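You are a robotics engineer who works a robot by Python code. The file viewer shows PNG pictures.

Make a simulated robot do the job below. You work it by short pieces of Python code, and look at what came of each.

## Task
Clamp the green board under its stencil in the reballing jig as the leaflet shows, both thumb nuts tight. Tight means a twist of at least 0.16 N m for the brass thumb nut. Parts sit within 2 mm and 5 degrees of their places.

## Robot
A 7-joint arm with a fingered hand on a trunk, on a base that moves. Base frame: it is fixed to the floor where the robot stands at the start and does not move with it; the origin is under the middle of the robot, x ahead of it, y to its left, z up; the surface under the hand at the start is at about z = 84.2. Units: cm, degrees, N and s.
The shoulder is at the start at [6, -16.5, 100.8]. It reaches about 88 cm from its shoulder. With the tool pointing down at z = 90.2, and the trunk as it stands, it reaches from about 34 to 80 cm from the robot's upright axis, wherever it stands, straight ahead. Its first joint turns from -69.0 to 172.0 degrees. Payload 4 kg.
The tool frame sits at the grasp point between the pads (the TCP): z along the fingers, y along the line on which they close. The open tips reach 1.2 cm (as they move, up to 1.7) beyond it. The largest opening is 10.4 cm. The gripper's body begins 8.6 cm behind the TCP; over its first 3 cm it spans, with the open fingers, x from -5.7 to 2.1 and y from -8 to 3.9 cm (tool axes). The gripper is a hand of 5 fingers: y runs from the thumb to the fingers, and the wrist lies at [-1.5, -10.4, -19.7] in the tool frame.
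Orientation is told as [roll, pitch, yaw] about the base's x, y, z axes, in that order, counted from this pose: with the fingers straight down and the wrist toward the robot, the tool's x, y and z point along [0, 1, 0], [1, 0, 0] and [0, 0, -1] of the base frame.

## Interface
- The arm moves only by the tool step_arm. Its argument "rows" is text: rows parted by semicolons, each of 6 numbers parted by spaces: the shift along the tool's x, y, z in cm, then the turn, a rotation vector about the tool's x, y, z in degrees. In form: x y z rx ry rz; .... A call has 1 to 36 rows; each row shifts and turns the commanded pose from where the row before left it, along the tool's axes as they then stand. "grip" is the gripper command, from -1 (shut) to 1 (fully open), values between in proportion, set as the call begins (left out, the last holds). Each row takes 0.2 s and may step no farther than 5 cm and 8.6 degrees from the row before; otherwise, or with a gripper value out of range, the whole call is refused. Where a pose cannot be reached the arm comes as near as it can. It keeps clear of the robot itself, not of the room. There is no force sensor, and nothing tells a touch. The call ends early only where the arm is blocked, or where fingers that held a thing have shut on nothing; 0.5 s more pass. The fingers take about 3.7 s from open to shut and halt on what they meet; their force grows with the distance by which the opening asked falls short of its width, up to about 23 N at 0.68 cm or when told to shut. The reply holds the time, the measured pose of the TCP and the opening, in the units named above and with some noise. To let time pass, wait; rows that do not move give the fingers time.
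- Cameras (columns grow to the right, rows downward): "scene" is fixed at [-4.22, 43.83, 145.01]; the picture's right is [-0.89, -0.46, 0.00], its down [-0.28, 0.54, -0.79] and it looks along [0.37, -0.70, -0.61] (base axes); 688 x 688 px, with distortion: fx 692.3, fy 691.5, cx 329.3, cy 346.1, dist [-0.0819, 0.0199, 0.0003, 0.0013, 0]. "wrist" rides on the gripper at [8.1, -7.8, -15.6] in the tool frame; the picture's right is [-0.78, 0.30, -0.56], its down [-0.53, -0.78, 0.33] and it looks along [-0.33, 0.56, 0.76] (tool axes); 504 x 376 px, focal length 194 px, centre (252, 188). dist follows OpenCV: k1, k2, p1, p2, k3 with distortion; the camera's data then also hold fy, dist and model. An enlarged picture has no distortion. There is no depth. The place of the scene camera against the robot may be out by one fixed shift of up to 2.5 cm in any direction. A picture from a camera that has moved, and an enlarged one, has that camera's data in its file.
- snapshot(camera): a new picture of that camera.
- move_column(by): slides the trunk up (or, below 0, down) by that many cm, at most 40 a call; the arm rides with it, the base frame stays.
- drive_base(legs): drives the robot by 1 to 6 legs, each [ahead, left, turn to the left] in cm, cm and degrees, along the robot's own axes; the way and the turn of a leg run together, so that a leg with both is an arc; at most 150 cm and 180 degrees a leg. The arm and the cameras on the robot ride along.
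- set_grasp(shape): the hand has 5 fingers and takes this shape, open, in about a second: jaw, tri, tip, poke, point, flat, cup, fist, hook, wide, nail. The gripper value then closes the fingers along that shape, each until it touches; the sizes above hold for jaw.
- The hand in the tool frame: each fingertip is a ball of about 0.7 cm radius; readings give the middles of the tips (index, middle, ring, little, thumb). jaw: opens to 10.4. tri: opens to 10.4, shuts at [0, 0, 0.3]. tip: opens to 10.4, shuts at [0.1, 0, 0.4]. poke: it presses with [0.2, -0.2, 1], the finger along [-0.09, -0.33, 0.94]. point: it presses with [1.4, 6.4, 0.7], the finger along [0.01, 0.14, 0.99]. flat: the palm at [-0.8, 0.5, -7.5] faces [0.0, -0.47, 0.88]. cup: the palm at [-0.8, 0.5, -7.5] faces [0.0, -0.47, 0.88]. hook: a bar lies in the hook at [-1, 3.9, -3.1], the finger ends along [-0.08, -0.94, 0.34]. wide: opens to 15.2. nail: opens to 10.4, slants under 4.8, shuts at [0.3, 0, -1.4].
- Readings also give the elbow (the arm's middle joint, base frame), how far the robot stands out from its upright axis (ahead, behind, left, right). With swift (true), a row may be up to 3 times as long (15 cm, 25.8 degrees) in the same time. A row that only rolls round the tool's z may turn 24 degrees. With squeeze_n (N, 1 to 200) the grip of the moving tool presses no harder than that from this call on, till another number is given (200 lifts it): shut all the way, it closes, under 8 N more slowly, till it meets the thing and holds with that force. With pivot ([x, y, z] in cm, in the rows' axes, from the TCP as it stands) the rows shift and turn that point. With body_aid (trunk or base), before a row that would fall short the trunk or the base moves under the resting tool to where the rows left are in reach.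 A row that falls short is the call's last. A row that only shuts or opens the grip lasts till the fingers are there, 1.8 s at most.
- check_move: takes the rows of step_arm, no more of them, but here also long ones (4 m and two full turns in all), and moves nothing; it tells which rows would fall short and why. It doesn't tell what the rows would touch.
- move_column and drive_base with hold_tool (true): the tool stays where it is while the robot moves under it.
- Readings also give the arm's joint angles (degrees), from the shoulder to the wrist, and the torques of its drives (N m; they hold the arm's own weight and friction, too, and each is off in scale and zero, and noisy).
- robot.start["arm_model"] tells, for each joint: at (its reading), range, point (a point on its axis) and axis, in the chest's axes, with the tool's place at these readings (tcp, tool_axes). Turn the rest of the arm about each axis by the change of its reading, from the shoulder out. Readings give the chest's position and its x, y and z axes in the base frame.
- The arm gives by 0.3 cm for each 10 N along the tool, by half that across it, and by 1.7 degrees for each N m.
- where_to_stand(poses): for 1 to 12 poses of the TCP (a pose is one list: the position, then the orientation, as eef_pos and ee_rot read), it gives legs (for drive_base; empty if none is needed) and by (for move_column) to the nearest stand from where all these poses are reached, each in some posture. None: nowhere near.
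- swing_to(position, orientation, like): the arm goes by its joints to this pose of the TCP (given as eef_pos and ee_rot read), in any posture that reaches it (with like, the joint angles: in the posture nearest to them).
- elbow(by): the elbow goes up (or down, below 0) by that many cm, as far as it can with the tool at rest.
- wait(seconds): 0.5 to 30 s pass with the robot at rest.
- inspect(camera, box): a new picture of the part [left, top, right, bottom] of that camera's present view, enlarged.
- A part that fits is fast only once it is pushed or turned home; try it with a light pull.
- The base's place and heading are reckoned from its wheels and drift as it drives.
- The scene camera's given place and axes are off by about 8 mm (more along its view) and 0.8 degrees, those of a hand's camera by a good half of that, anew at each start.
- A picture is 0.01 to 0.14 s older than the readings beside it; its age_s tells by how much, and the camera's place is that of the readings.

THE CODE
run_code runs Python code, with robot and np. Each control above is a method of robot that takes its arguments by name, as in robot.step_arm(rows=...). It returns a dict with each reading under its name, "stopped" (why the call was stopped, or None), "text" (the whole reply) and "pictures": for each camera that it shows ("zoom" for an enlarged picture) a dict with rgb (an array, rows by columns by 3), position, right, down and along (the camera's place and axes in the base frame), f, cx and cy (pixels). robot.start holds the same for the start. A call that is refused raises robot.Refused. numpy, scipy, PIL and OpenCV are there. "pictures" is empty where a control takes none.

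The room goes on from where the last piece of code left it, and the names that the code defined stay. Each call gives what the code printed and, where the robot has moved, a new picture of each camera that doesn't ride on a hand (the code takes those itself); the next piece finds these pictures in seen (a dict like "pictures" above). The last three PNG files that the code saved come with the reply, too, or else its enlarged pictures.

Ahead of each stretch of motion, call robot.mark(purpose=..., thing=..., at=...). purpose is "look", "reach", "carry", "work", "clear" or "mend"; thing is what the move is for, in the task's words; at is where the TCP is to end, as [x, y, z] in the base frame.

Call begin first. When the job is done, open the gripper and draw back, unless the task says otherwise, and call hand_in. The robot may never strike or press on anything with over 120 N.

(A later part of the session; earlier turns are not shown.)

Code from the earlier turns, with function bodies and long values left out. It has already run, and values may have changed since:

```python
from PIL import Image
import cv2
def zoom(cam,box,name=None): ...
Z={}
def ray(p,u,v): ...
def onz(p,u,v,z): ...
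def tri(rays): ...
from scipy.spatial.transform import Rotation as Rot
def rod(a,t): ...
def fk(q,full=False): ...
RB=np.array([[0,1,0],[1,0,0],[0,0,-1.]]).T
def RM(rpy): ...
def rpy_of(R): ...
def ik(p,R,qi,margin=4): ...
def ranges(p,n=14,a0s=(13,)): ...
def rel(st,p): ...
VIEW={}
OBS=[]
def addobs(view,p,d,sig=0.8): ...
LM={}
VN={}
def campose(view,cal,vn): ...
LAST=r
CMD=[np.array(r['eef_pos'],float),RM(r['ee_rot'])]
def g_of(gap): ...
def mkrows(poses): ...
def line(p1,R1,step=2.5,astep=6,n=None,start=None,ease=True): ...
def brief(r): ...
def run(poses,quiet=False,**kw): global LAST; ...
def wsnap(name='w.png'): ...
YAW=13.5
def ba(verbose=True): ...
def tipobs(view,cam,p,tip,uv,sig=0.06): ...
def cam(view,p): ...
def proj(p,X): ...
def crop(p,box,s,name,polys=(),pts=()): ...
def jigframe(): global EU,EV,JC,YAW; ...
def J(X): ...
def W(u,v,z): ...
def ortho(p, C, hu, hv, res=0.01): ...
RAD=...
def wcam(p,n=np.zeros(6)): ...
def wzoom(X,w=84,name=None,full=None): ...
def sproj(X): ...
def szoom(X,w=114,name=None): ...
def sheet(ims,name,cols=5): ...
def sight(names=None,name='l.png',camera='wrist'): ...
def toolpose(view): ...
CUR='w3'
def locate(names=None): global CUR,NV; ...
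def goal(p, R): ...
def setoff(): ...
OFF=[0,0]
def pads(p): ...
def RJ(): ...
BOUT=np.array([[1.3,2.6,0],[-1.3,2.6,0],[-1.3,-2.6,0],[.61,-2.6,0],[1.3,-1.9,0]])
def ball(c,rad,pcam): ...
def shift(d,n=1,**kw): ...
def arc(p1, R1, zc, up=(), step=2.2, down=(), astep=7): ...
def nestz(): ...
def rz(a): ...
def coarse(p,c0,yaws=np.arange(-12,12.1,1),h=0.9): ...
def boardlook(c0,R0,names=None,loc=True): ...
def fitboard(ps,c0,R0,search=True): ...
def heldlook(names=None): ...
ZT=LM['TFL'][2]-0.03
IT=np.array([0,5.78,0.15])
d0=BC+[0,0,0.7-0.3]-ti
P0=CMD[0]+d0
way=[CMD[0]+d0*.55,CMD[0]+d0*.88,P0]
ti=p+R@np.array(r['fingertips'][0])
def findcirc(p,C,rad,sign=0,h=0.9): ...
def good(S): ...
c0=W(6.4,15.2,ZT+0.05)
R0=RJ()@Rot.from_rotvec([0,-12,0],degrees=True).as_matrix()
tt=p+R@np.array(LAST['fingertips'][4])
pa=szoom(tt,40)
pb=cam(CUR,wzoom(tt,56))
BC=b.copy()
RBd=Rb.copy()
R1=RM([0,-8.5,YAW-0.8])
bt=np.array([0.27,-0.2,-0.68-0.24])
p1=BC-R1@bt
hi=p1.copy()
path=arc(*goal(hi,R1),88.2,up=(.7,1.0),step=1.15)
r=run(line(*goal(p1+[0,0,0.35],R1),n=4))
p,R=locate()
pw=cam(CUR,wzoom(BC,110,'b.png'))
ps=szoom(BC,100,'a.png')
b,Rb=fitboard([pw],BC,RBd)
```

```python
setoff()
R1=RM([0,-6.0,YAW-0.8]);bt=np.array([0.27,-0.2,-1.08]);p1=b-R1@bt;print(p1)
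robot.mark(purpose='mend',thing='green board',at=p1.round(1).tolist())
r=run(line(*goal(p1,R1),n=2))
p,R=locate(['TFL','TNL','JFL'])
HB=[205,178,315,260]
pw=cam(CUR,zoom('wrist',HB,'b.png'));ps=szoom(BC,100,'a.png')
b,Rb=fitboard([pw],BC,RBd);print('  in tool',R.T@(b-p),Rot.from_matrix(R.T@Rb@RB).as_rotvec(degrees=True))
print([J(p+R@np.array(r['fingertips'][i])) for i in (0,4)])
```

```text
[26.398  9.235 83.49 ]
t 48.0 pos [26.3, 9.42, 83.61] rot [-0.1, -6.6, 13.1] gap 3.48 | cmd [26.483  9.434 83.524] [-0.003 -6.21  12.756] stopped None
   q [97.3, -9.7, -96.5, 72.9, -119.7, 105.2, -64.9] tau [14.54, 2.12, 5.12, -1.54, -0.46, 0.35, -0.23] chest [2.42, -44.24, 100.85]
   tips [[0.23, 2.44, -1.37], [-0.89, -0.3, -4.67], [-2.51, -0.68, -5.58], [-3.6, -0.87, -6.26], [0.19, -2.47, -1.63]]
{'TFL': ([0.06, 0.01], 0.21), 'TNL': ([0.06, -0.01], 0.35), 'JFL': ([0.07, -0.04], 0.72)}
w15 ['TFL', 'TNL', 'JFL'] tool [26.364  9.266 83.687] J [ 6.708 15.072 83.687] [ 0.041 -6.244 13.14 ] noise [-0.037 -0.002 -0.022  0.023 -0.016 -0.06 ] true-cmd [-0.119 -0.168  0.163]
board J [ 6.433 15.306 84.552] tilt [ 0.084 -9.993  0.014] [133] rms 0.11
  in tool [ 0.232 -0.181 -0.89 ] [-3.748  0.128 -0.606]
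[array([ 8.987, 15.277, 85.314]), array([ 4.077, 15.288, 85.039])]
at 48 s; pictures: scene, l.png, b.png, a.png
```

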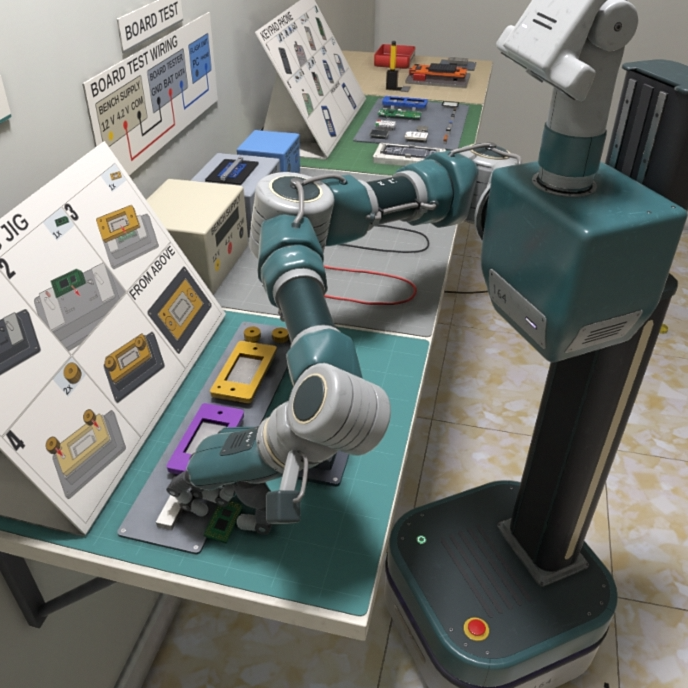

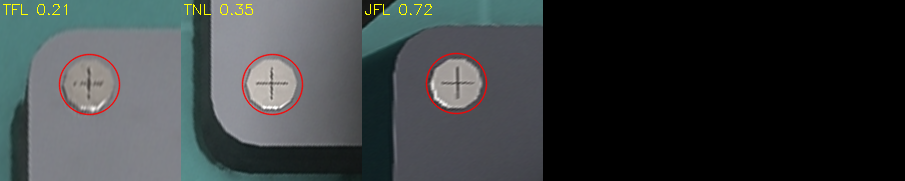

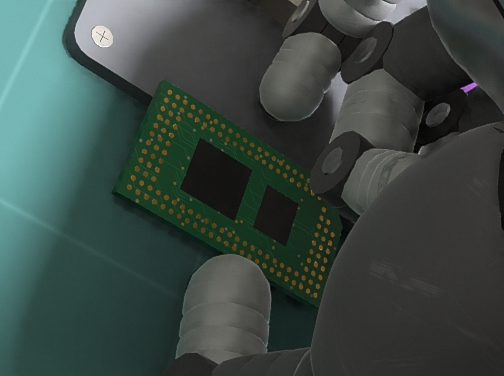

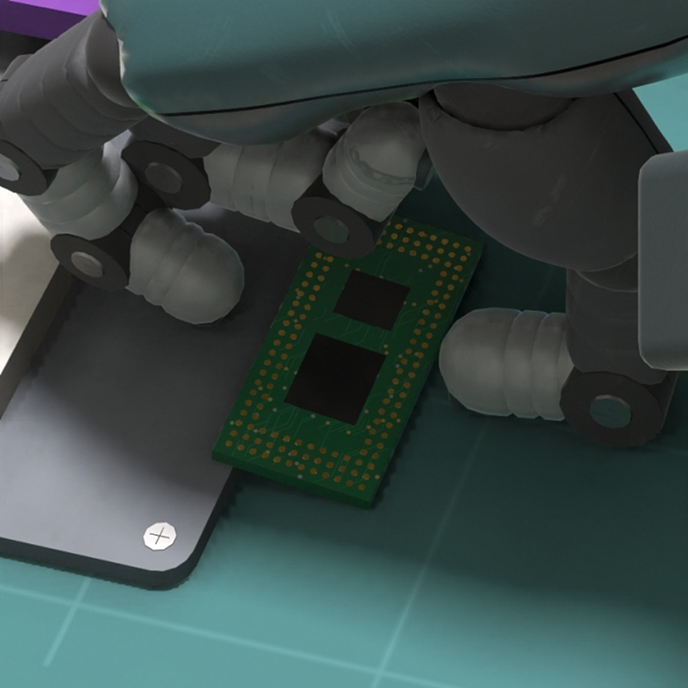

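```python
r=shift([0,0,0],grip=-1,squeeze_n=5)
p,R=locate(['TFL','TNL','JFL'])
pw=cam(CUR,zoom('wrist',HB,'b.png'));ps=szoom(BC,80,'a.png')
b,Rb=fitboard([pw],BC,RBd);print('  in tool',R.T@(b-p),Rot.from_matrix(R.T@Rb@RB).as_rotvec(degrees=True))
print([J(p+R@np.array(r['fingertips'][i])) for i in (0,4)])
```

```text
t 49.5 pos [26.51, 9.44, 83.78] rot [0.0, -6.5, 13.0] gap 2.24 | cmd [26.483  9.434 83.524] [-0.003 -6.21  12.756] stopped None
   q [97.3, -9.5, -96.5, 73.0, -119.7, 105.1, -64.9] tau [14.83, 1.09, 5.23, -0.38, 0.0, 0.21, -0.29] chest [2.46, -44.23, 100.84]
   tips [[0.24, 1.78, -1.39], [-0.89, -0.42, -5.24], [-2.52, -0.62, -6.05], [-3.66, -0.86, -6.49], [0.19, -1.86, -1.52]]
{'TFL': ([0.02, 0.03], 0.19), 'TNL': ([0.05, 0.03], 0.34), 'JFL': ([0.05, 0.06], 0.73)}
w16 ['TFL', 'TNL', 'JFL'] tool [26.541  9.267 83.676] J [ 6.877 15.026 83.676] [ 0.081 -6.247 13.043] noise [-0.058 -0.033  0.023 -0.01  -0.015  0.008] true-cmd [ 0.059 -0.167  0.152]
board J [ 6.709 15.516 84.546] tilt [-0.069 -9.792  1.04 ] [103] rms 0.17
  in tool [ 0.489 -0.079 -0.883] [-3.545  0.003 -1.732]
[array([ 8.498, 15.245, 85.252]), array([ 4.865, 15.239, 84.985])]
at 50 s; pictures: scene, l.png, b.png, a.png
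```

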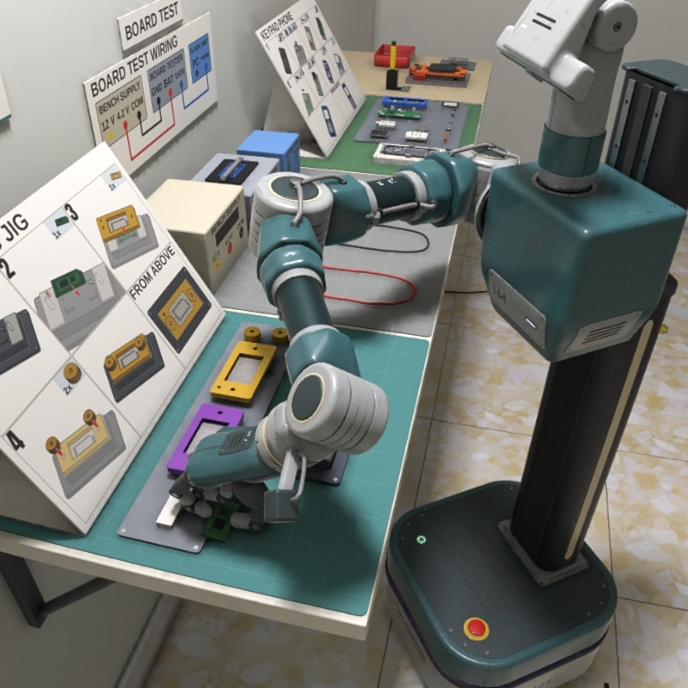

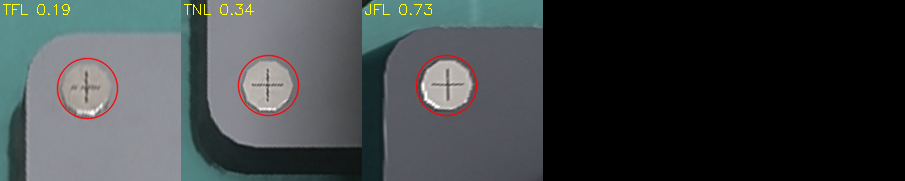

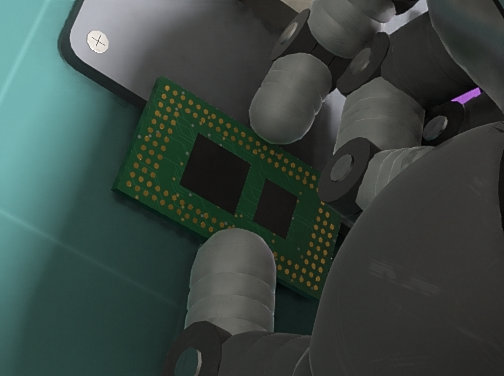

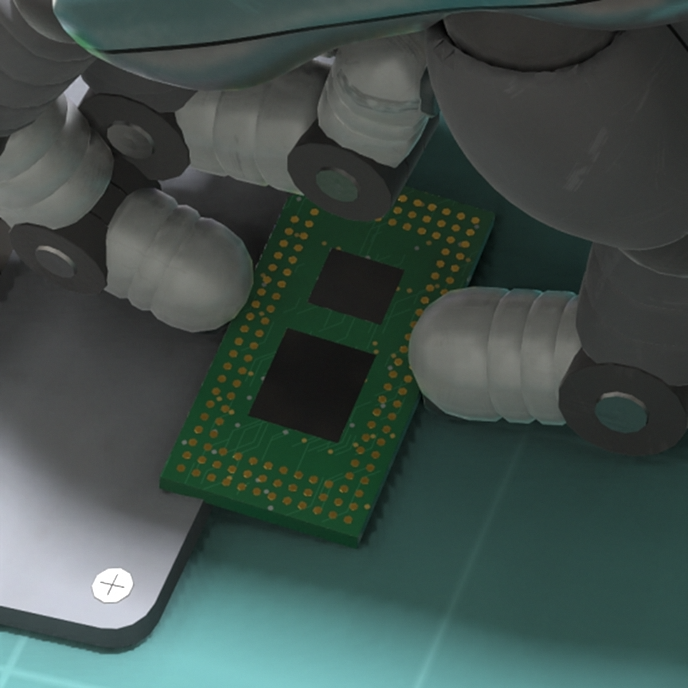

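```python
bt=R.T@(b-p);Rbt=R.T@Rb
robot.mark(purpose='carry',thing='green board',at=(CMD[0]+[0,0,1.2]).round(1).tolist())
r=run([(CMD[0]+[0,0,z],CMD[1]) for z in (.5,1.2)])
def heldlook(names=None):
    p,R=locate(names);c0=p+R@bt
    pw=cam(CUR,zoom('wrist',HB,'b.png'));ps=szoom(c0,90,'a.png')
    b,Rb=fitboard([pw],c0,R@Rbt);print('  in tool',R.T@(b-p),Rot.from_matrix(R.T@Rb@RB).as_rotvec(degrees=True))
    b2,Rb2=fitboard([pw,ps],b,Rb,False)
    return p,R,b,Rb
p,R,b,Rb=heldlook(['TFL','TNL','JFL'])
```

```text
t 50.3 pos [26.35, 9.53, 84.77] rot [-0.1, -6.3, 13.1] gap 2.05 | cmd [26.483  9.434 84.724] [-0.003 -6.21  12.756] stopped None
   q [98.2, -9.7, -95.9, 72.6, -119.0, 105.6, -65.5] tau [17.84, 1.36, 6.13, -1.28, -0.71, 0.44, -0.15] chest [2.41, -44.14, 100.89]
   tips [[0.25, 1.72, -1.46], [-0.96, -0.38, -5.72], [-2.49, -0.45, -6.33], [-3.61, -0.65, -6.95], [0.19, -1.86, -1.52]]
{'TFL': ([0.03, -0.09], 0.18), 'TNL': ([0.05, -0.09], 0.47), 'JFL': ([0.06, -0.07], 0.72)}
w17 ['TFL', 'TNL', 'JFL'] tool [26.368  9.357 84.617] J [ 6.728 15.157 84.617] [-0.04  -6.174 13.179] noise [-0.083  0.067  0.028  0.02   0.003  0.001] true-cmd [-0.115 -0.077 -0.108]
board J [ 6.563 15.478 85.415] tilt [-2.109 -8.207  1.255] [121] rms 0.09
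  in tool [ 0.32  -0.081 -0.812] [-2.046 -1.927 -1.92 ]
board J [ 6.563 15.477 85.418] tilt [-2.163 -8.225  1.187] [121, 125] rms 0.17
at 50 s; pictures: scene, l.png, b.png, a.png
```

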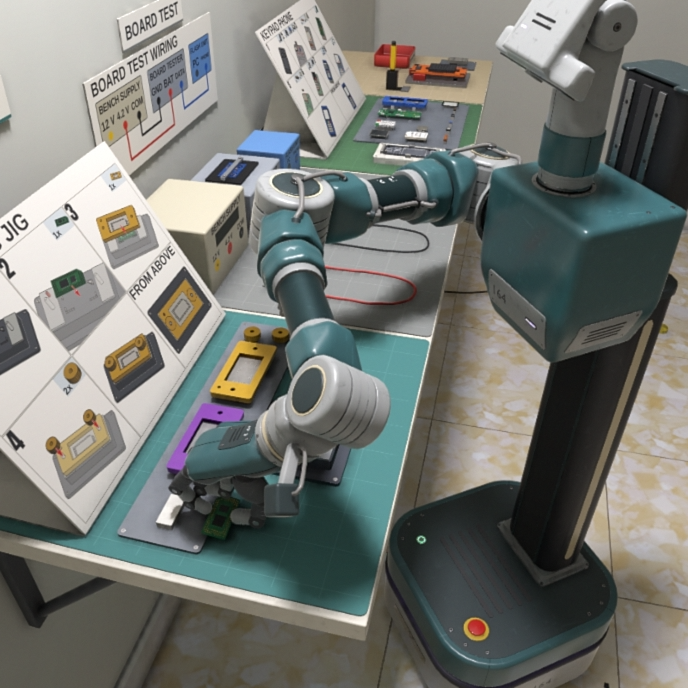

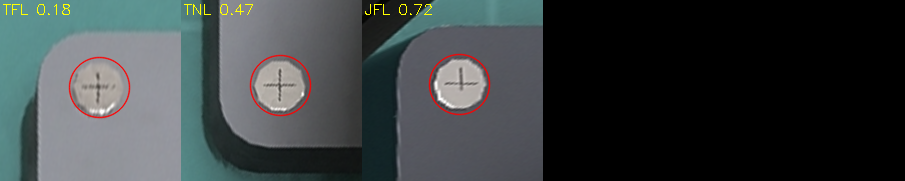

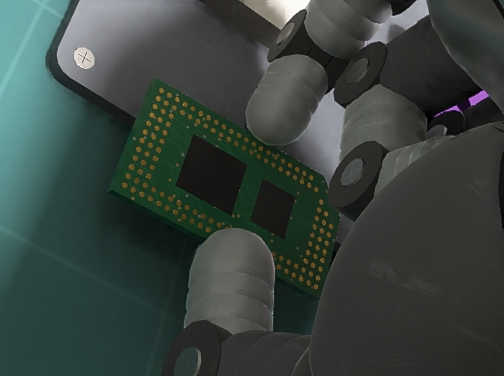

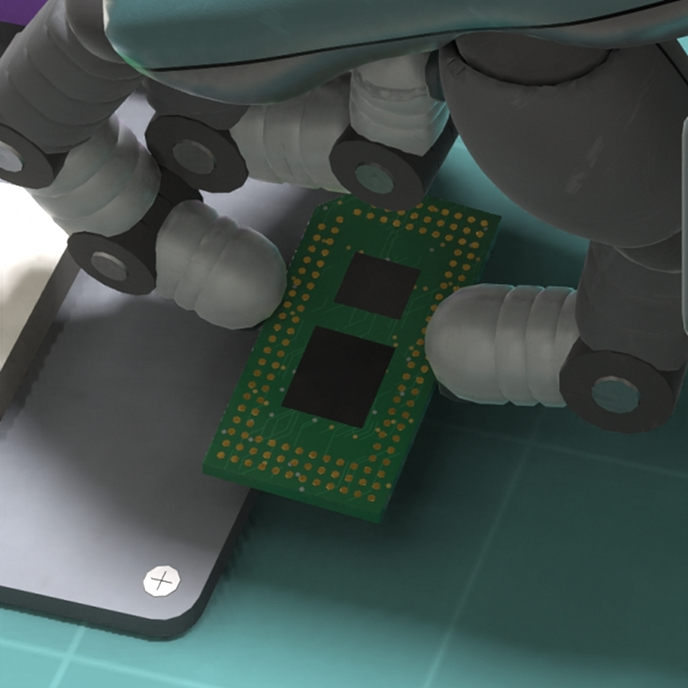

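```python
bt=R.T@(b-p);Rbt=R.T@Rb
r=robot.wait(seconds=0.5);brief(r)
pw=cam(CUR,zoom('wrist',HB,'b.png'))
b,Rb=fitboard([pw],b,Rb);print('  in tool',R.T@(b-p),Rot.from_matrix(R.T@Rb@RB).as_rotvec(degrees=True))
```

```text
t 50.8 pos [26.37, 9.53, 84.76] rot [0.0, -6.3, 13.1] gap 2.05 | cmd [26.483  9.434 84.724] [-0.003 -6.21  12.756] stopped None
   q [98.3, -9.8, -95.9, 72.7, -119.0, 105.6, -65.5] tau [17.34, 1.89, 6.41, -0.91, -0.74, 0.4, -0.16] chest [2.43, -44.13, 100.9]
   tips [[0.39, 1.71, -1.2], [-0.96, -0.38, -5.72], [-2.49, -0.45, -6.33], [-3.61, -0.65, -6.95], [0.19, -1.86, -1.52]]
board J [ 6.565 15.478 85.412] tilt [-2.17  -8.221  1.21 ] [121] rms 0.09
  in tool [ 0.32  -0.079 -0.809] [-2.06  -1.99  -1.878]
at 51 s; pictures: scene, b.png
```

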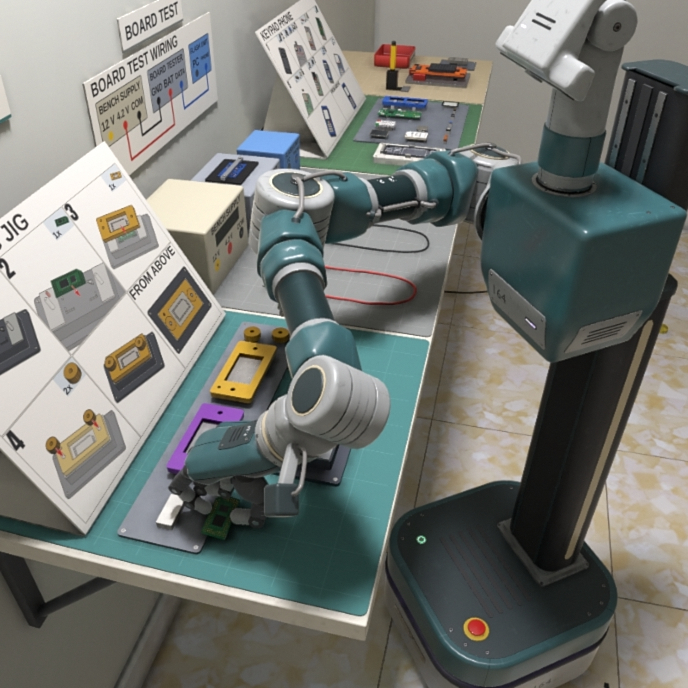

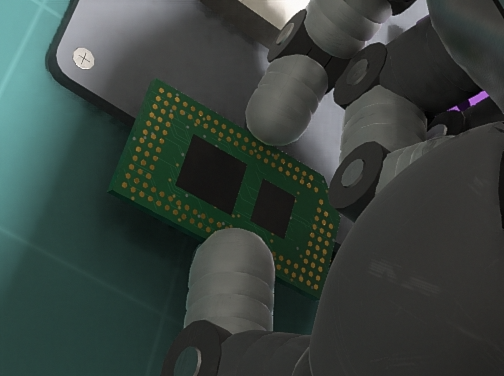

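```python
bt=R.T@(b-p);Rbt=R.T@Rb
R1=RJ()@Rbt.T;tgt=W(0,0,nestz()+0.24+0.55);p1=tgt-R1@bt
OFF[:]=[np.array([.1,-.135,-.1]),Rot.from_euler('xyz',[-.3,-.1,.25],degrees=True).as_matrix()]
path=arc(*goal(p1,R1),89.5,up=(.6,.8),down=(.9,.7,.5,.3),step=1.6)
robot.mark(purpose='carry',thing='green board',at=p1.round(1).tolist())
r=run(path)
p,R,b,Rb=heldlook();print(nestz())
```

```text
t 54.7 pos [23.58, -7.15, 86.42] rot [2.2, 2.0, 12.0] gap 2.07 | cmd [23.44  -7.104 86.341] [ 2.271  2.129 11.656] stopped None
   q [114.4, 7.1, -100.7, 113.5, -93.9, 100.3, -38.5] tau [13.69, 2.07, 6.03, -2.09, -0.58, 0.54, -0.09] chest [2.5, -44.38, 100.82]
   tips [[0.39, 1.71, -1.2], [-0.96, -0.38, -5.72], [-2.49, -0.45, -6.33], [-3.61, -0.65, -6.95], [0.19, -1.86, -1.52]]
{'TFL': ([0.09, -0.02], 0.14), 'TNL': ([0.09, -0.02], 0.15), 'TFR': ([0.56, 0.56], 0.01), 'TNR': ([-0.3, -0.23], 0.01), 'JFL': ([0.07, 0.0], 0.72), 'JNL': ([0.08, 0.0], 0.29), 'JFR': ([0.12, -0.45], 0.01), 'JNR': ([-0.28, -0.08], 0.1), 'PL': ([0.07, 0.0], 1.06), 'PR': ([0.05, 0.01], 1.04), 'HL': ([0.05, 0.01], 1.1), 'HR': ([-0.39, 0.37], 0.01), 'PP': ([0.07, 0.0], 1.26), 'HP': ([0.05, 0.01], 1.21), 'NF': ([-0.49, 0.23], 0.01), 'NN': ([0.01, 0.51], 0.01)}
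w18 ['TFL', 'TNL', 'JFL', 'JNL', 'PL', 'PR', 'HL', 'PP', 'HP'] tool [23.528 -7.284 86.402] J [-0.001 -0.324 86.402] [ 2.15   2.181 11.827] noise [-0.062 -0.014  0.034 -0.044  0.028  0.045] true-cmd [ 0.088 -0.18   0.062]
board J [-0.027 -0.038 87.185] tilt [-2.2    0.315 -0.118] [121] rms 0.1
  in tool [ 0.314 -0.066 -0.77 ] [-1.87  -4.389 -1.81 ]
board J [-0.022 -0.048 87.154] tilt [-2.282  0.266 -0.178] [121, 123] rms 0.28
86.26211087573796
at 55 s; pictures: scene, l.png, b.png, a.png
```

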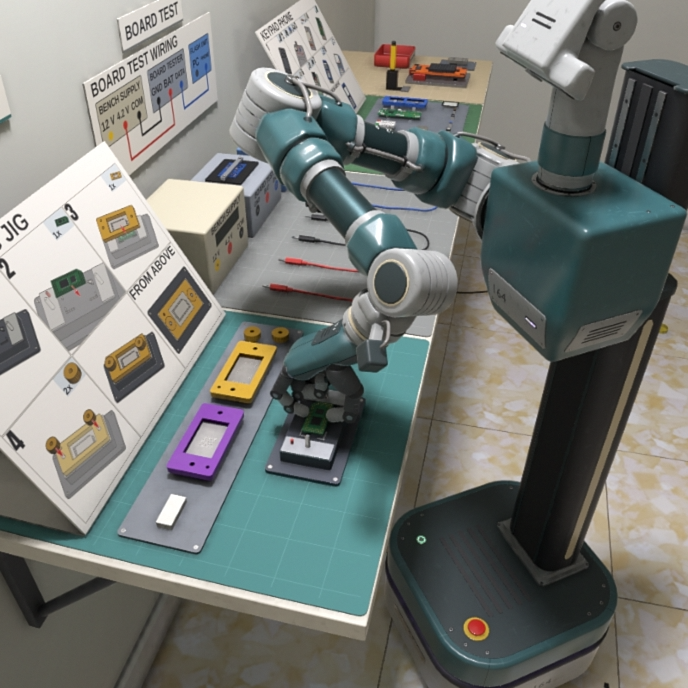

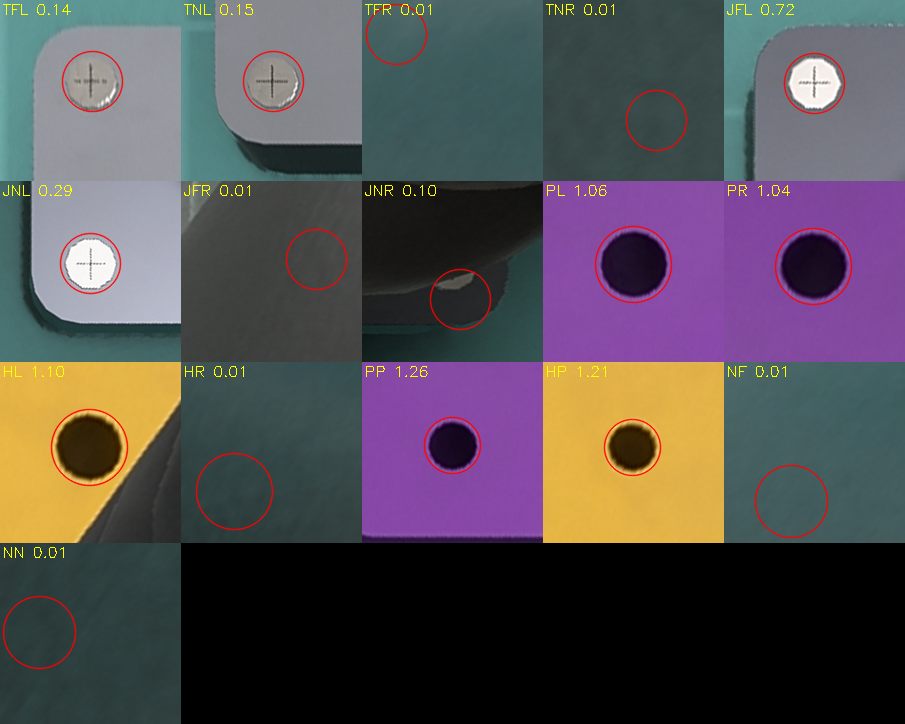

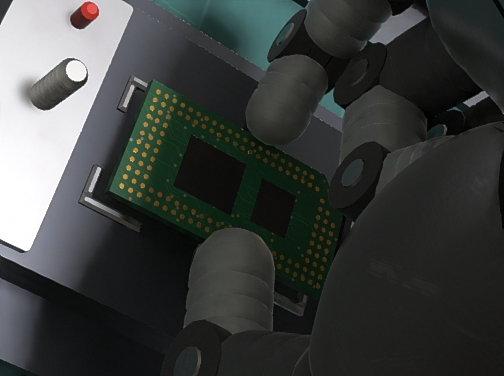

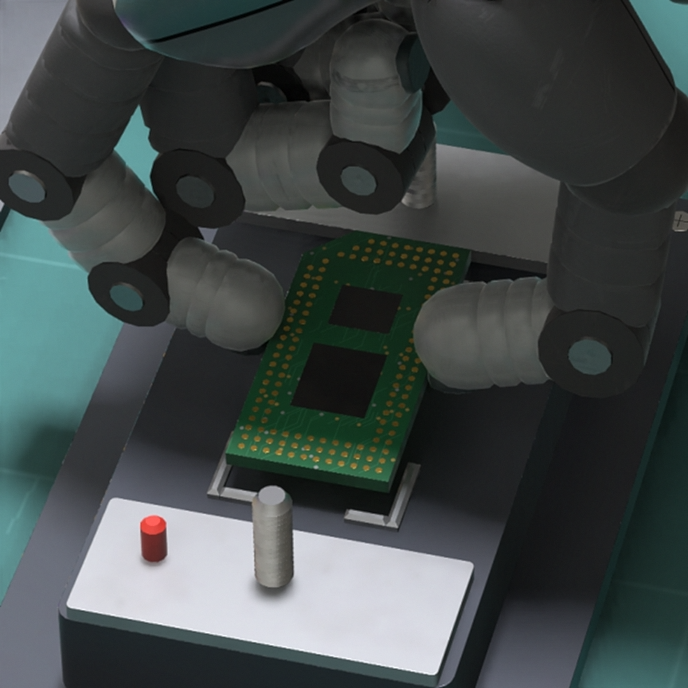

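```python
sn=cam('scene',Z['nest']);wn=cam('w3',Z['w3nest'])
pw=cam(CUR,zoom('wrist',[208,186,276,237]))
zb=tri([ray(sn,135.5,435),ray(wn,201.5,143.5)])[0][2];print(zb,nestz())
pts={}
for n,uv in [('FLe',(135,434.5)),('FLc',(96,537)),('NLe',(453,491)),('NLc',(416,595)),('FRe',(228,207)),('FRc',(264,114)),('NRe',(536,262)),('NRc',(571,166.5)),('NLs',(339,580)),('NLs2',(403,591)),('FLs',(114,540)),('NRs',(495,157)),('NRs2',(553,166))]:
    pts[n]=onz(sn,uv[0]+.5,uv[1]+.5,nestz()+.13);print(n,J(pts[n]),end='; ')
polys=[([pts[a],pts[b_]],(255,0,0)) for a,b_ in [('FLe','FLc'),('NLe','NLc'),('NLs','NLs2')]]+[([pts['FLs'],pts['FLs']-.6*EU],(255,0,0))]
crop(pw,[0,0,400,376],3,'a.png',polys,[([LM['SL']],(255,0,0))])
```

```text
86.41009031427937 86.26211087573796
FLe [ 1.462  1.427 86.392]; FLc [ 1.444  2.712 86.392]; NLe [-1.4    1.431 86.392]; NLc [-1.405  2.72  86.392]; FRe [ 1.447 -1.552 86.392]; FRc [ 1.459 -2.813 86.392]; NRe [-1.402 -1.525 86.392]; NRc [-1.406 -2.807 86.392]; NLs [-0.72   2.706 86.392]; NLs2 [-1.285  2.701 86.392]; FLs [ 1.283  2.709 86.392]; NRs [-0.712 -2.764 86.392]; NRs2 [-1.247 -2.774 86.392];
at 55 s; pictures: a.png
```

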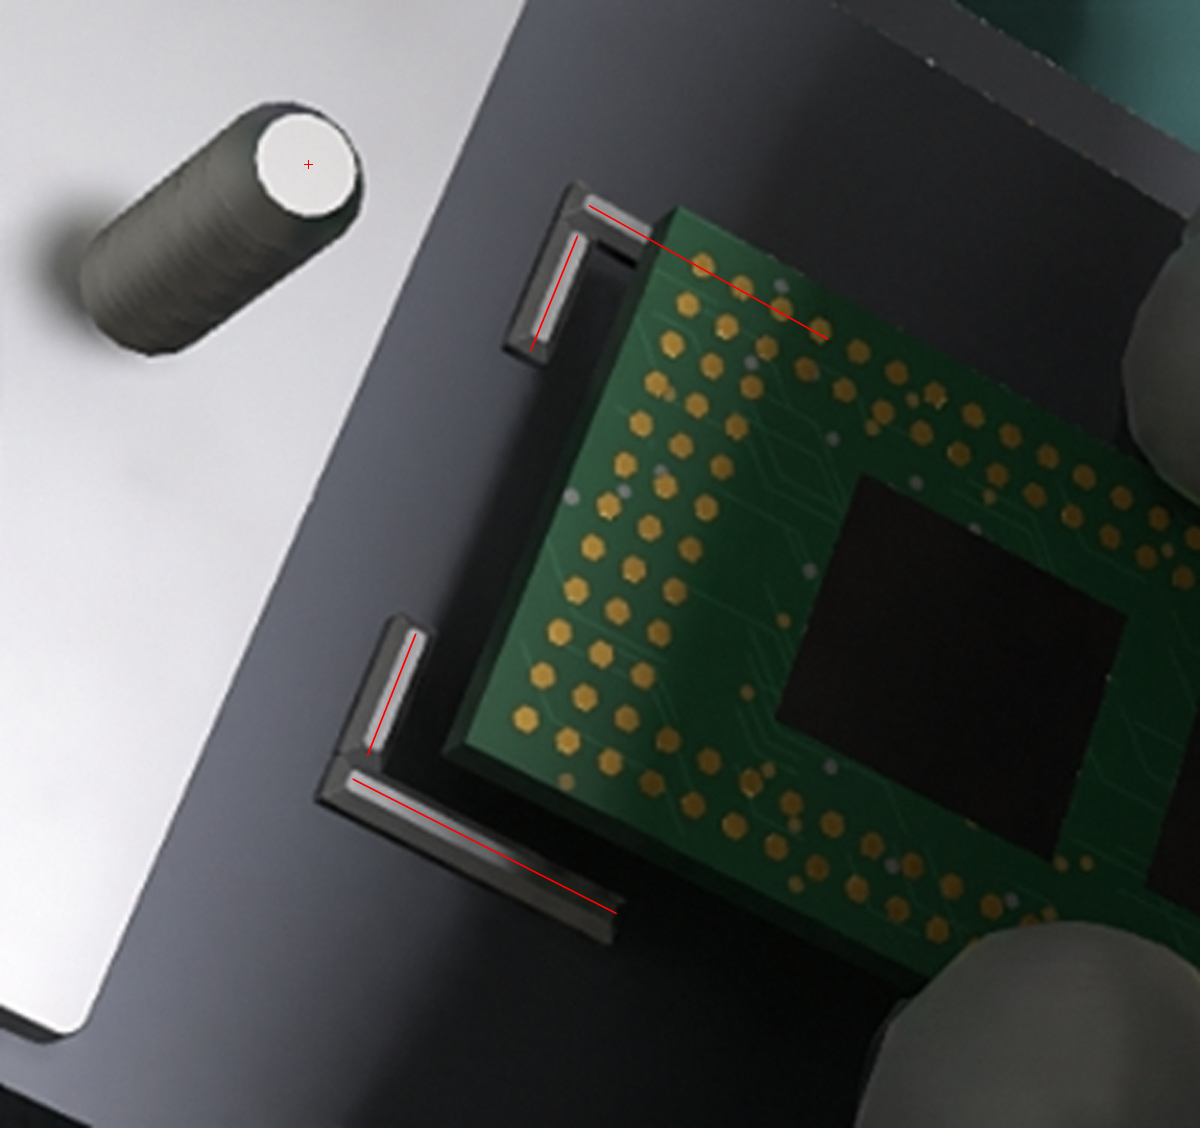

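```python
def objmove(b,Rb,b1,Rb1,n=2,**kw):
    # move the hand so that the held thing goes from b,Rb to b1,Rb1
    p,R=toolpose(CUR);D=Rb1@Rb.T
    p1=b1+D@(p-b)
    return run(line(CMD[0]+(p1-p),D@CMD[1],n=n),**kw)
NEST=lambda h: W(0.025,-0.02,nestz()+0.24+h)
bt=R.T@(b-p);Rbt=R.T@Rb
robot.mark(purpose='carry',thing='green board',at=(CMD[0]+NEST(0)-b).round(1).tolist())
r=objmove(b,Rb,NEST(0.2),RJ()@Rot.from_rotvec([-0.4,0,0],degrees=True).as_matrix())
p,R,b,Rb=heldlook(['JFL','JNL','PL','PR','PP','HP'])
```

```text
t 56.1 pos [23.51, -6.98, 85.96] rot [4.1, 1.8, 11.8] gap 2.07 | cmd [23.485 -7.049 85.849] [ 4.082  1.878 11.839] stopped None
   q [113.9, 7.7, -101.2, 114.9, -95.8, 99.2, -36.7] tau [13.27, 1.54, 6.19, -2.33, -0.46, 0.47, -0.2] chest [2.49, -44.39, 100.82]
   tips [[0.39, 1.71, -1.2], [-0.96, -0.38, -5.72], [-2.49, -0.45, -6.33], [-3.61, -0.65, -6.95], [0.19, -1.86, -1.52]]
{'JFL': ([0.11, -0.04], 0.71), 'JNL': ([0.14, -0.04], 0.28), 'PL': ([0.07, -0.05], 1.04), 'PR': ([0.06, -0.01], 1.01), 'PP': ([0.07, -0.05], 1.25), 'HP': ([0.05, 0.02], 1.2)}
w19 ['JFL', 'JNL', 'PL', 'PR', 'PP', 'HP'] tool [23.669 -7.182 85.889] J [ 0.13  -0.239 85.889] [ 4.085  2.103 11.844] noise [-0.134  0.006  0.068 -0.017 -0.007 -0.011] true-cmd [ 0.184 -0.133  0.04 ]
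board J [ 0.107  0.009 86.67 ] tilt [ 0.085 -0.005 -0.246] [121] rms 0.09
  in tool [ 0.302 -0.06  -0.76 ] [-2.043 -4.031 -1.813]
board J [ 0.118 -0.002 86.644] tilt [-0.001 -0.089 -0.282] [121, 123] rms 0.12
at 56 s; pictures: scene, l.png, b.png, a.png
```

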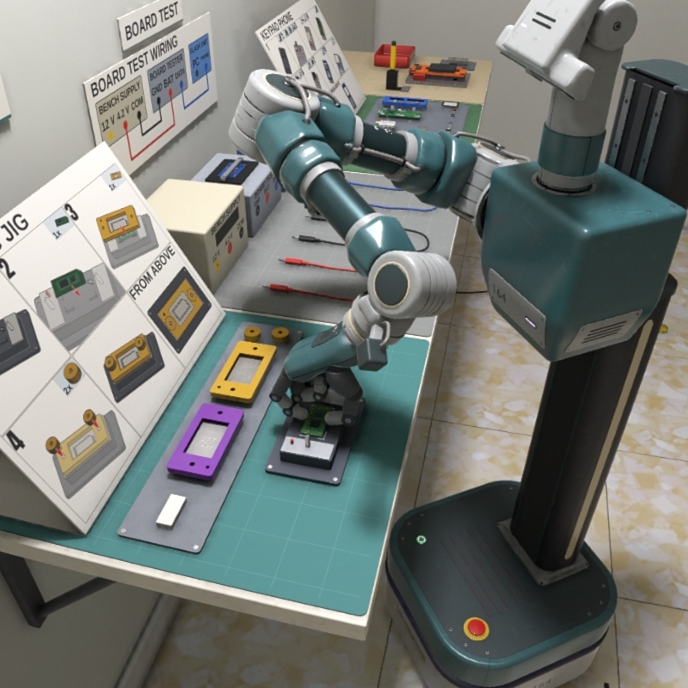

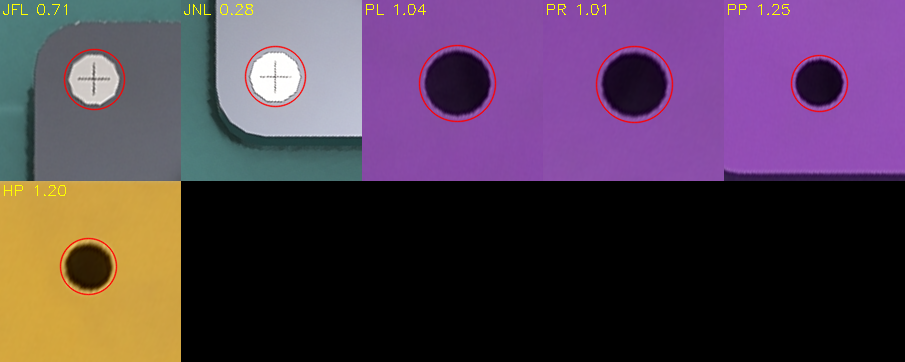

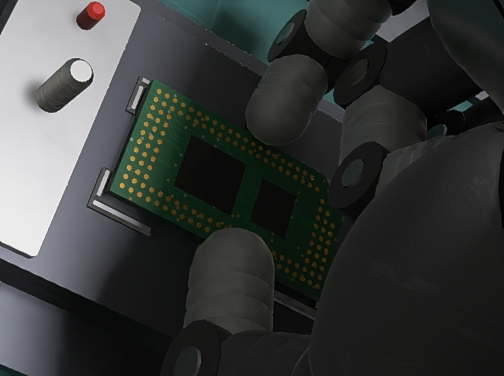

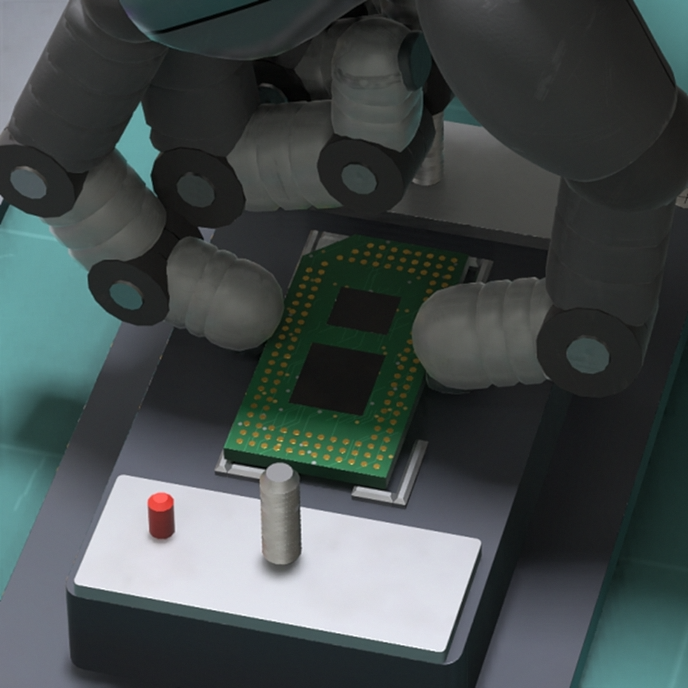

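```python
bt=R.T@(b-p);Rbt=R.T@Rb
d=-0.095*EU-0.025*EV;Rn=rz(0.2)@CMD[1]
r=run([(CMD[0]+d,Rn),(CMD[0]+d+[0,0,-0.07],Rn),(CMD[0]+d+[0,0,-0.17],Rn)])
p,R,b,Rb=heldlook(['JFL','JNL','PL','PR','PP','HP'])
```

```text
t 56.8 pos [23.47, -7.17, 85.76] rot [4.1, 1.8, 12.3] gap 2.1 | cmd [23.399 -7.096 85.679] [ 4.082  1.878 12.039] stopped None
   q [113.8, 7.6, -101.3, 115.2, -96.1, 99.0, -36.6] tau [12.2, 1.11, 5.51, -1.29, -0.18, 0.12, -0.2] chest [2.5, -44.42, 100.82]
   tips [[0.3, 1.71, -1.41], [-0.96, -0.38, -5.72], [-2.49, -0.45, -6.33], [-3.61, -0.65, -6.95], [0.19, -1.86, -1.52]]
{'JFL': ([-0.09, -0.02], 0.72), 'JNL': ([-0.08, -0.02], 0.29), 'PL': ([-0.09, -0.03], 1.08), 'PR': ([-0.11, -0.02], 1.06), 'PP': ([-0.09, -0.03], 1.27), 'HP': ([-0.12, -0.01], 1.24)}
w20 ['JFL', 'JNL', 'PL', 'PR', 'PP', 'HP'] tool [23.512 -7.27  85.728] J [-0.026 -0.293 85.728] [ 4.191  2.105 12.308] noise [ 0.052  0.039  0.011 -0.028 -0.024  0.027] true-cmd [ 0.112 -0.174  0.049]
board J [-0.052 -0.03  86.53 ] tilt [-0.103 -0.032  0.054] [121] rms 0.1
  in tool [ 0.32  -0.062 -0.779] [-2.081 -4.321 -1.625]
board J [-0.031 -0.047 86.493] tilt [-0.238 -0.121 -0.006] [121, 122] rms 0.17
at 57 s; pictures: scene, l.png, b.png, a.png
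```

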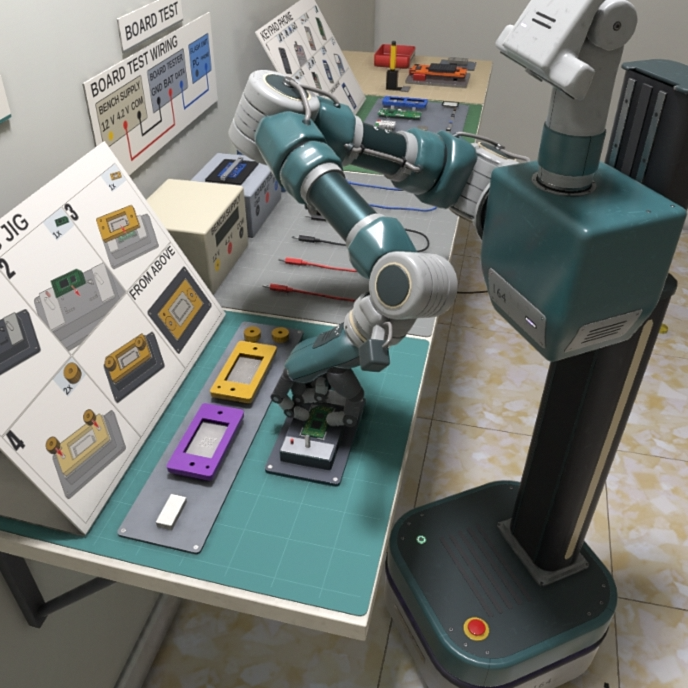

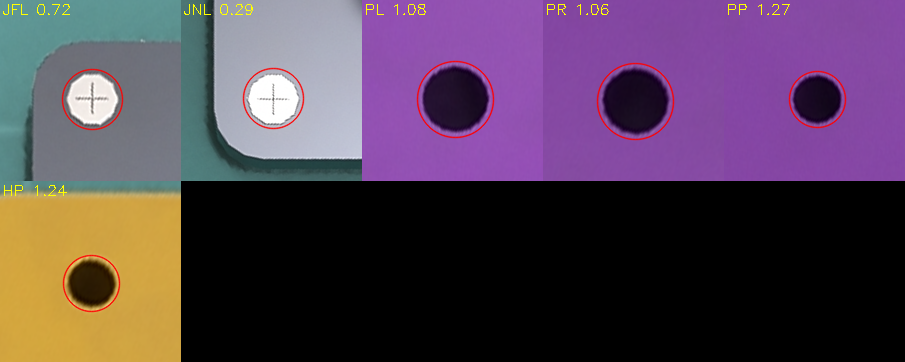

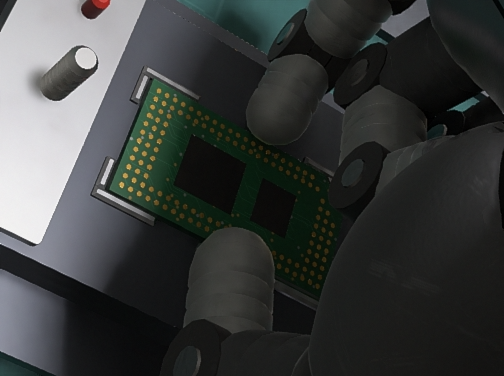

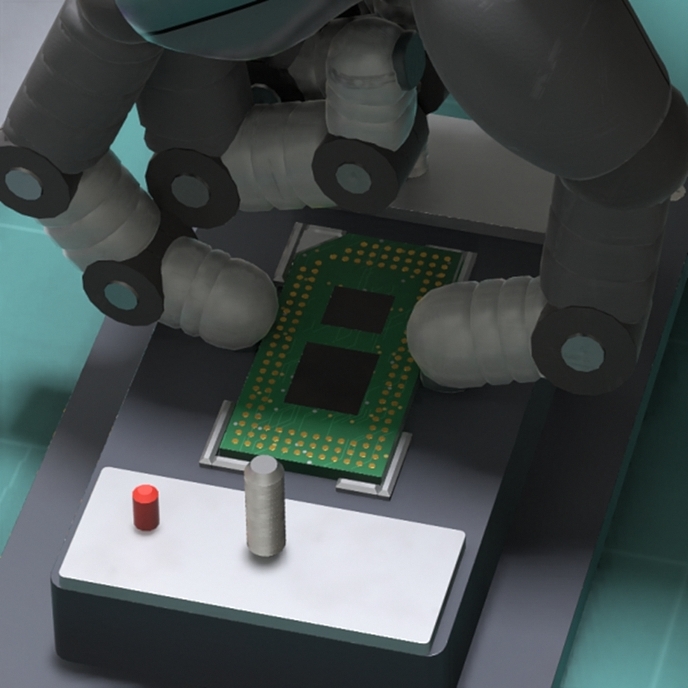

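```python
robot.mark(purpose='clear',thing='green board',at=(CMD[0]+[0,0,2]).round(1).tolist())
r=shift([0,0,0],grip=g_of(3.2),squeeze_n=200)
assert r['finger_gap']>2.9
FC=(LM['HL']+LM['HR'])/2;print(J(FC))
p1=W(8.0,-6.0,93.0);R1=RM([0,0,YAW])
robot.mark(purpose='reach',thing='yellow stencil frame',at=p1.round(1).tolist())
P0=CMD[0].copy();path=[(P0+[0,0,z],CMD[1]) for z in (.4,1.2,2.4)]
s=path[-1][0];c_=np.r_[s[:2],93.0];rv=Rot.from_matrix(R1@CMD[1].T).as_rotvec()
for t in (.17,.35,.53,.7,.84,.94,1): path.append(((1-t)**2*s+2*t*(1-t)*c_+t*t*p1,Rot.from_rotvec(rv*t).as_matrix()@CMD[1]))
r=run(path)
r=robot.set_grasp(shape='tri');brief(r);LAST=r
p,R=locate()
ps=szoom(NEST(0),70,'a.png')
b,Rb=fitboard([ps],NEST(0),RJ())
pw=wzoom(NEST(0),110,'b.png')
if pw: b,Rb=fitboard([ps,cam(CUR,pw)],b,Rb,False)
```

```text
t 58.3 pos [23.29, -7.17, 85.72] rot [4.1, 1.8, 12.4] gap 3.31 | cmd [23.399 -7.096 85.679] [ 4.082  1.878 12.039] stopped None
   q [113.7, 7.5, -101.3, 115.3, -96.2, 99.0, -36.5] tau [12.76, 2.13, 4.98, -1.99, -0.12, 0.59, -0.24] chest [2.45, -44.41, 100.82]
   tips [[0.18, 2.29, -1.52], [-0.96, -0.38, -5.72], [-2.49, -0.45, -6.33], [-3.61, -0.65, -6.95], [0.23, -2.34, -1.55]]
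[12.215 -7.827 86.057]
t 60.7 pos [32.66, -10.79, 92.76] rot [-0.2, 0.1, 14.0] gap 3.23 | cmd [ 32.668 -10.897  93.   ] [ 0.     0.    13.803] stopped None
   q [123.4, 23.1, -102.2, 117.7, -92.0, 99.7, -55.2] tau [13.23, 0.03, 5.79, -2.86, -0.64, 0.53, -0.13] chest [2.59, -44.31, 100.88]
   tips [[0.2, 2.34, -1.3], [-0.92, -0.39, -4.79], [-2.47, -0.65, -5.62], [-3.66, -0.79, -6.22], [0.23, -2.34, -1.55]]
t 61.6 pos [32.61, -10.78, 92.74] rot [-0.2, 0.1, 14.0] gap 9.32 | cmd [ 32.668 -10.897  93.   ] [ 0.     0.    13.803] stopped None
   q [123.4, 23.0, -102.2, 117.6, -92.0, 99.8, -55.1] tau [13.61, 0.57, 5.99, -3.13, -0.62, 0.45, -0.12] chest [2.57, -44.3, 100.88]
   tips [[0.81, 5.42, 0.37], [-0.87, 5.17, 0.42], [-2.47, -0.65, -5.62], [-3.66, -0.79, -6.22], [0.22, -5.78, 0.21]]
{'TFL': ([-0.11, -0.04], 0.13), 'TFR': ([-0.07, 0.46], 0.01), 'TNR': ([-0.48, 0.22], 0.11), 'JFL': ([-0.07, 0.01], 0.66), 'JNL': ([-0.05, 0.01], 0.63), 'JFR': ([-0.08, 0.05], 0.76), 'JNR': ([-0.05, 0.04], 0.75), 'PL': ([-0.1, -0.02], 0.74), 'PR': ([-0.1, 0.02], 0.46), 'HL': ([-0.12, 0.04], 0.75), 'HR': ([-0.12, 0.09], 1.08), 'PP': ([-0.1, -0.02], 1.03), 'HP': ([-0.13, 0.04], 1.29), 'NF': ([-0.47, 0.0], 0.02), 'NN': ([0.28, -0.06], 0.01)}
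w21 ['TFL', 'JFL', 'JNL', 'JFR', 'JNR', 'PL', 'HL', 'HR', 'PP', 'HP'] tool [ 32.644 -10.927  92.685] J [ 7.979 -6.025 92.685] [-0.153  0.215 13.965] noise [ 0.021  0.007  0.071 -0.027 -0.084  0.017] true-cmd [-0.024 -0.029 -0.315]
board J [-0.021 -0.076 86.452] tilt [-0.011  0.036 -0.028] [135] rms 0.07
board J [-0.035 -0.028 86.5  ] tilt [ 0.034  0.056 -0.031] [135, 56] rms 0.13
at 71 s; pictures: scene, l.png, a.png, b.png
```

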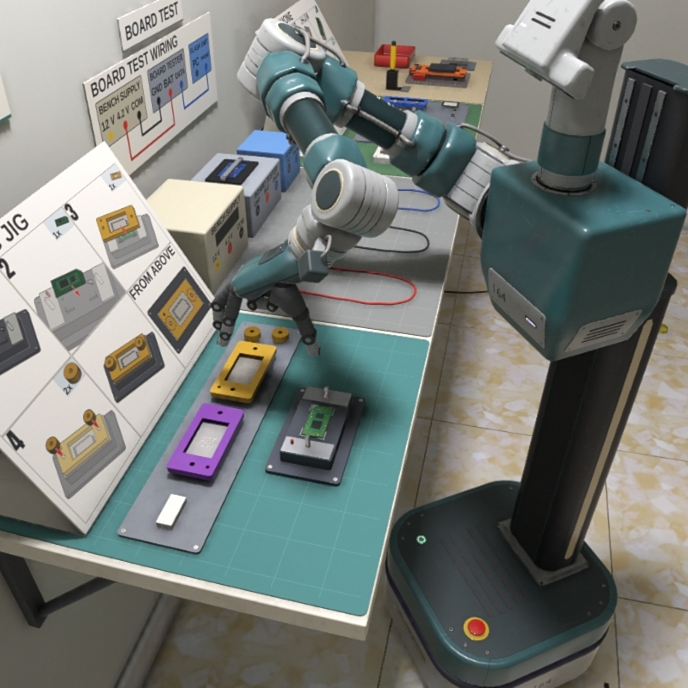

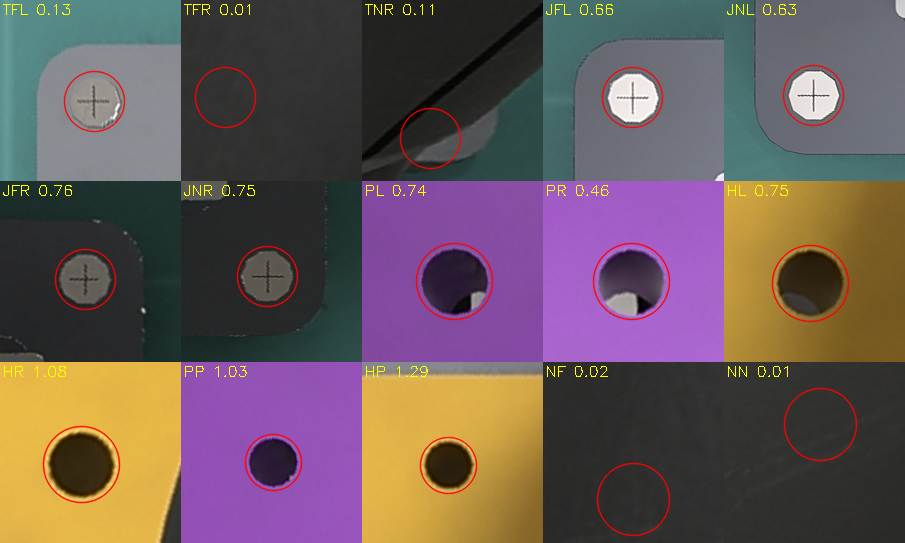

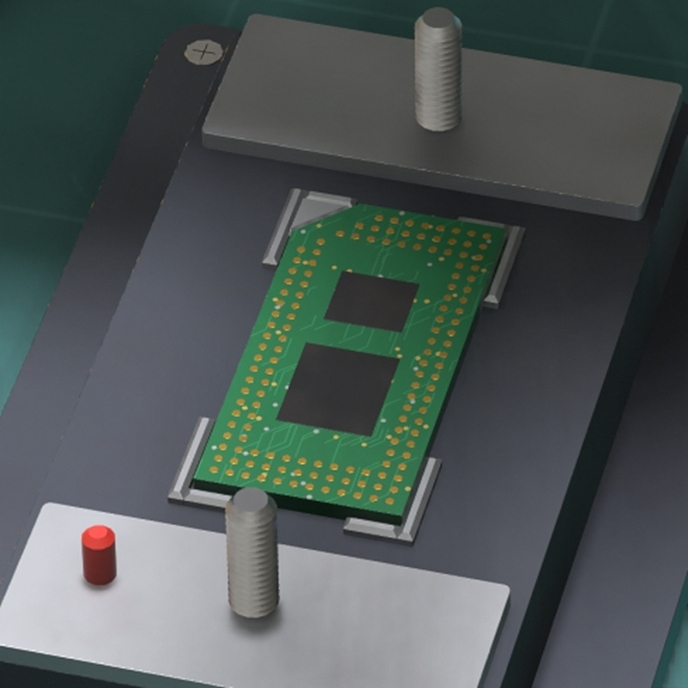

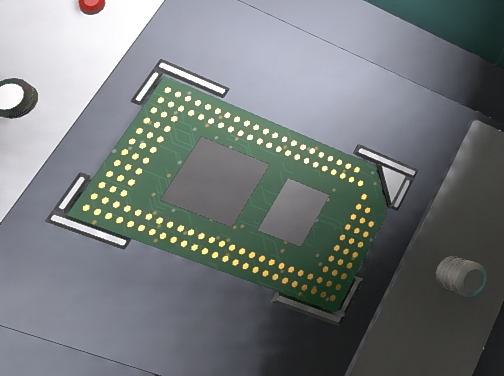

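```python
ims=[];res={}
for camn in ('scene',CUR):
    for k,rad in (('SL',.2),('SR',.2),('PIN',.12)):
        if camn=='scene': q=szoom(LM[k],60)
        else: q=cam(CUR,wzoom(LM[k],60))
        im,X=ortho(q,LM[k],.6,.6,0.004);im=im.copy();cv2.circle(im,(150,150),int(rad*250)+4,(0,255,0),1,cv2.LINE_AA);ims.append(im)
sheet(ims,'a.png',3)
FC=(LM['HL']+LM['HR'])/2
q=szoom(FC,110);im,X=ortho(q,FC-3*EV,4,9.5,0.02);Image.fromarray(im).save('b.png')
sy=cam('scene',Z['yel'])
print(J(onz(sy,220,536,FC[2])),[J(onz(sy,225,565,FC[2]-t)) for t in (.7,.8,.9)])
print([ (k,J(LM[k])) for k in ['SL','SR','PIN','HL','HR','HP','NF','NN']])
Z['nuts']=szoom((LM['NF']+LM['NN'])/2,56,'c.png')
```

```text
[12.122 -2.16  86.054] [array([12.047, -2.069, 85.354]), array([12.095, -2.17 , 85.254]), array([12.143, -2.272, 85.154])]
[('SL', array([ 0.006,  4.376, 88.233])), ('SR', array([-0.006, -4.376, 88.233])), ('PIN', array([ 1.927,  4.38 , 87.17 ])), ('HL', array([12.214, -3.423, 86.053])), ('HR', array([ 12.213, -12.229,  86.054])), ('HP', array([14.112, -3.421, 86.054])), ('NF', array([ 14.116, -16.299,  85.751])), ('NN', array([ 10.12 , -17.038,  85.751]))]
at 77 s; pictures: a.png, b.png, c.png
```

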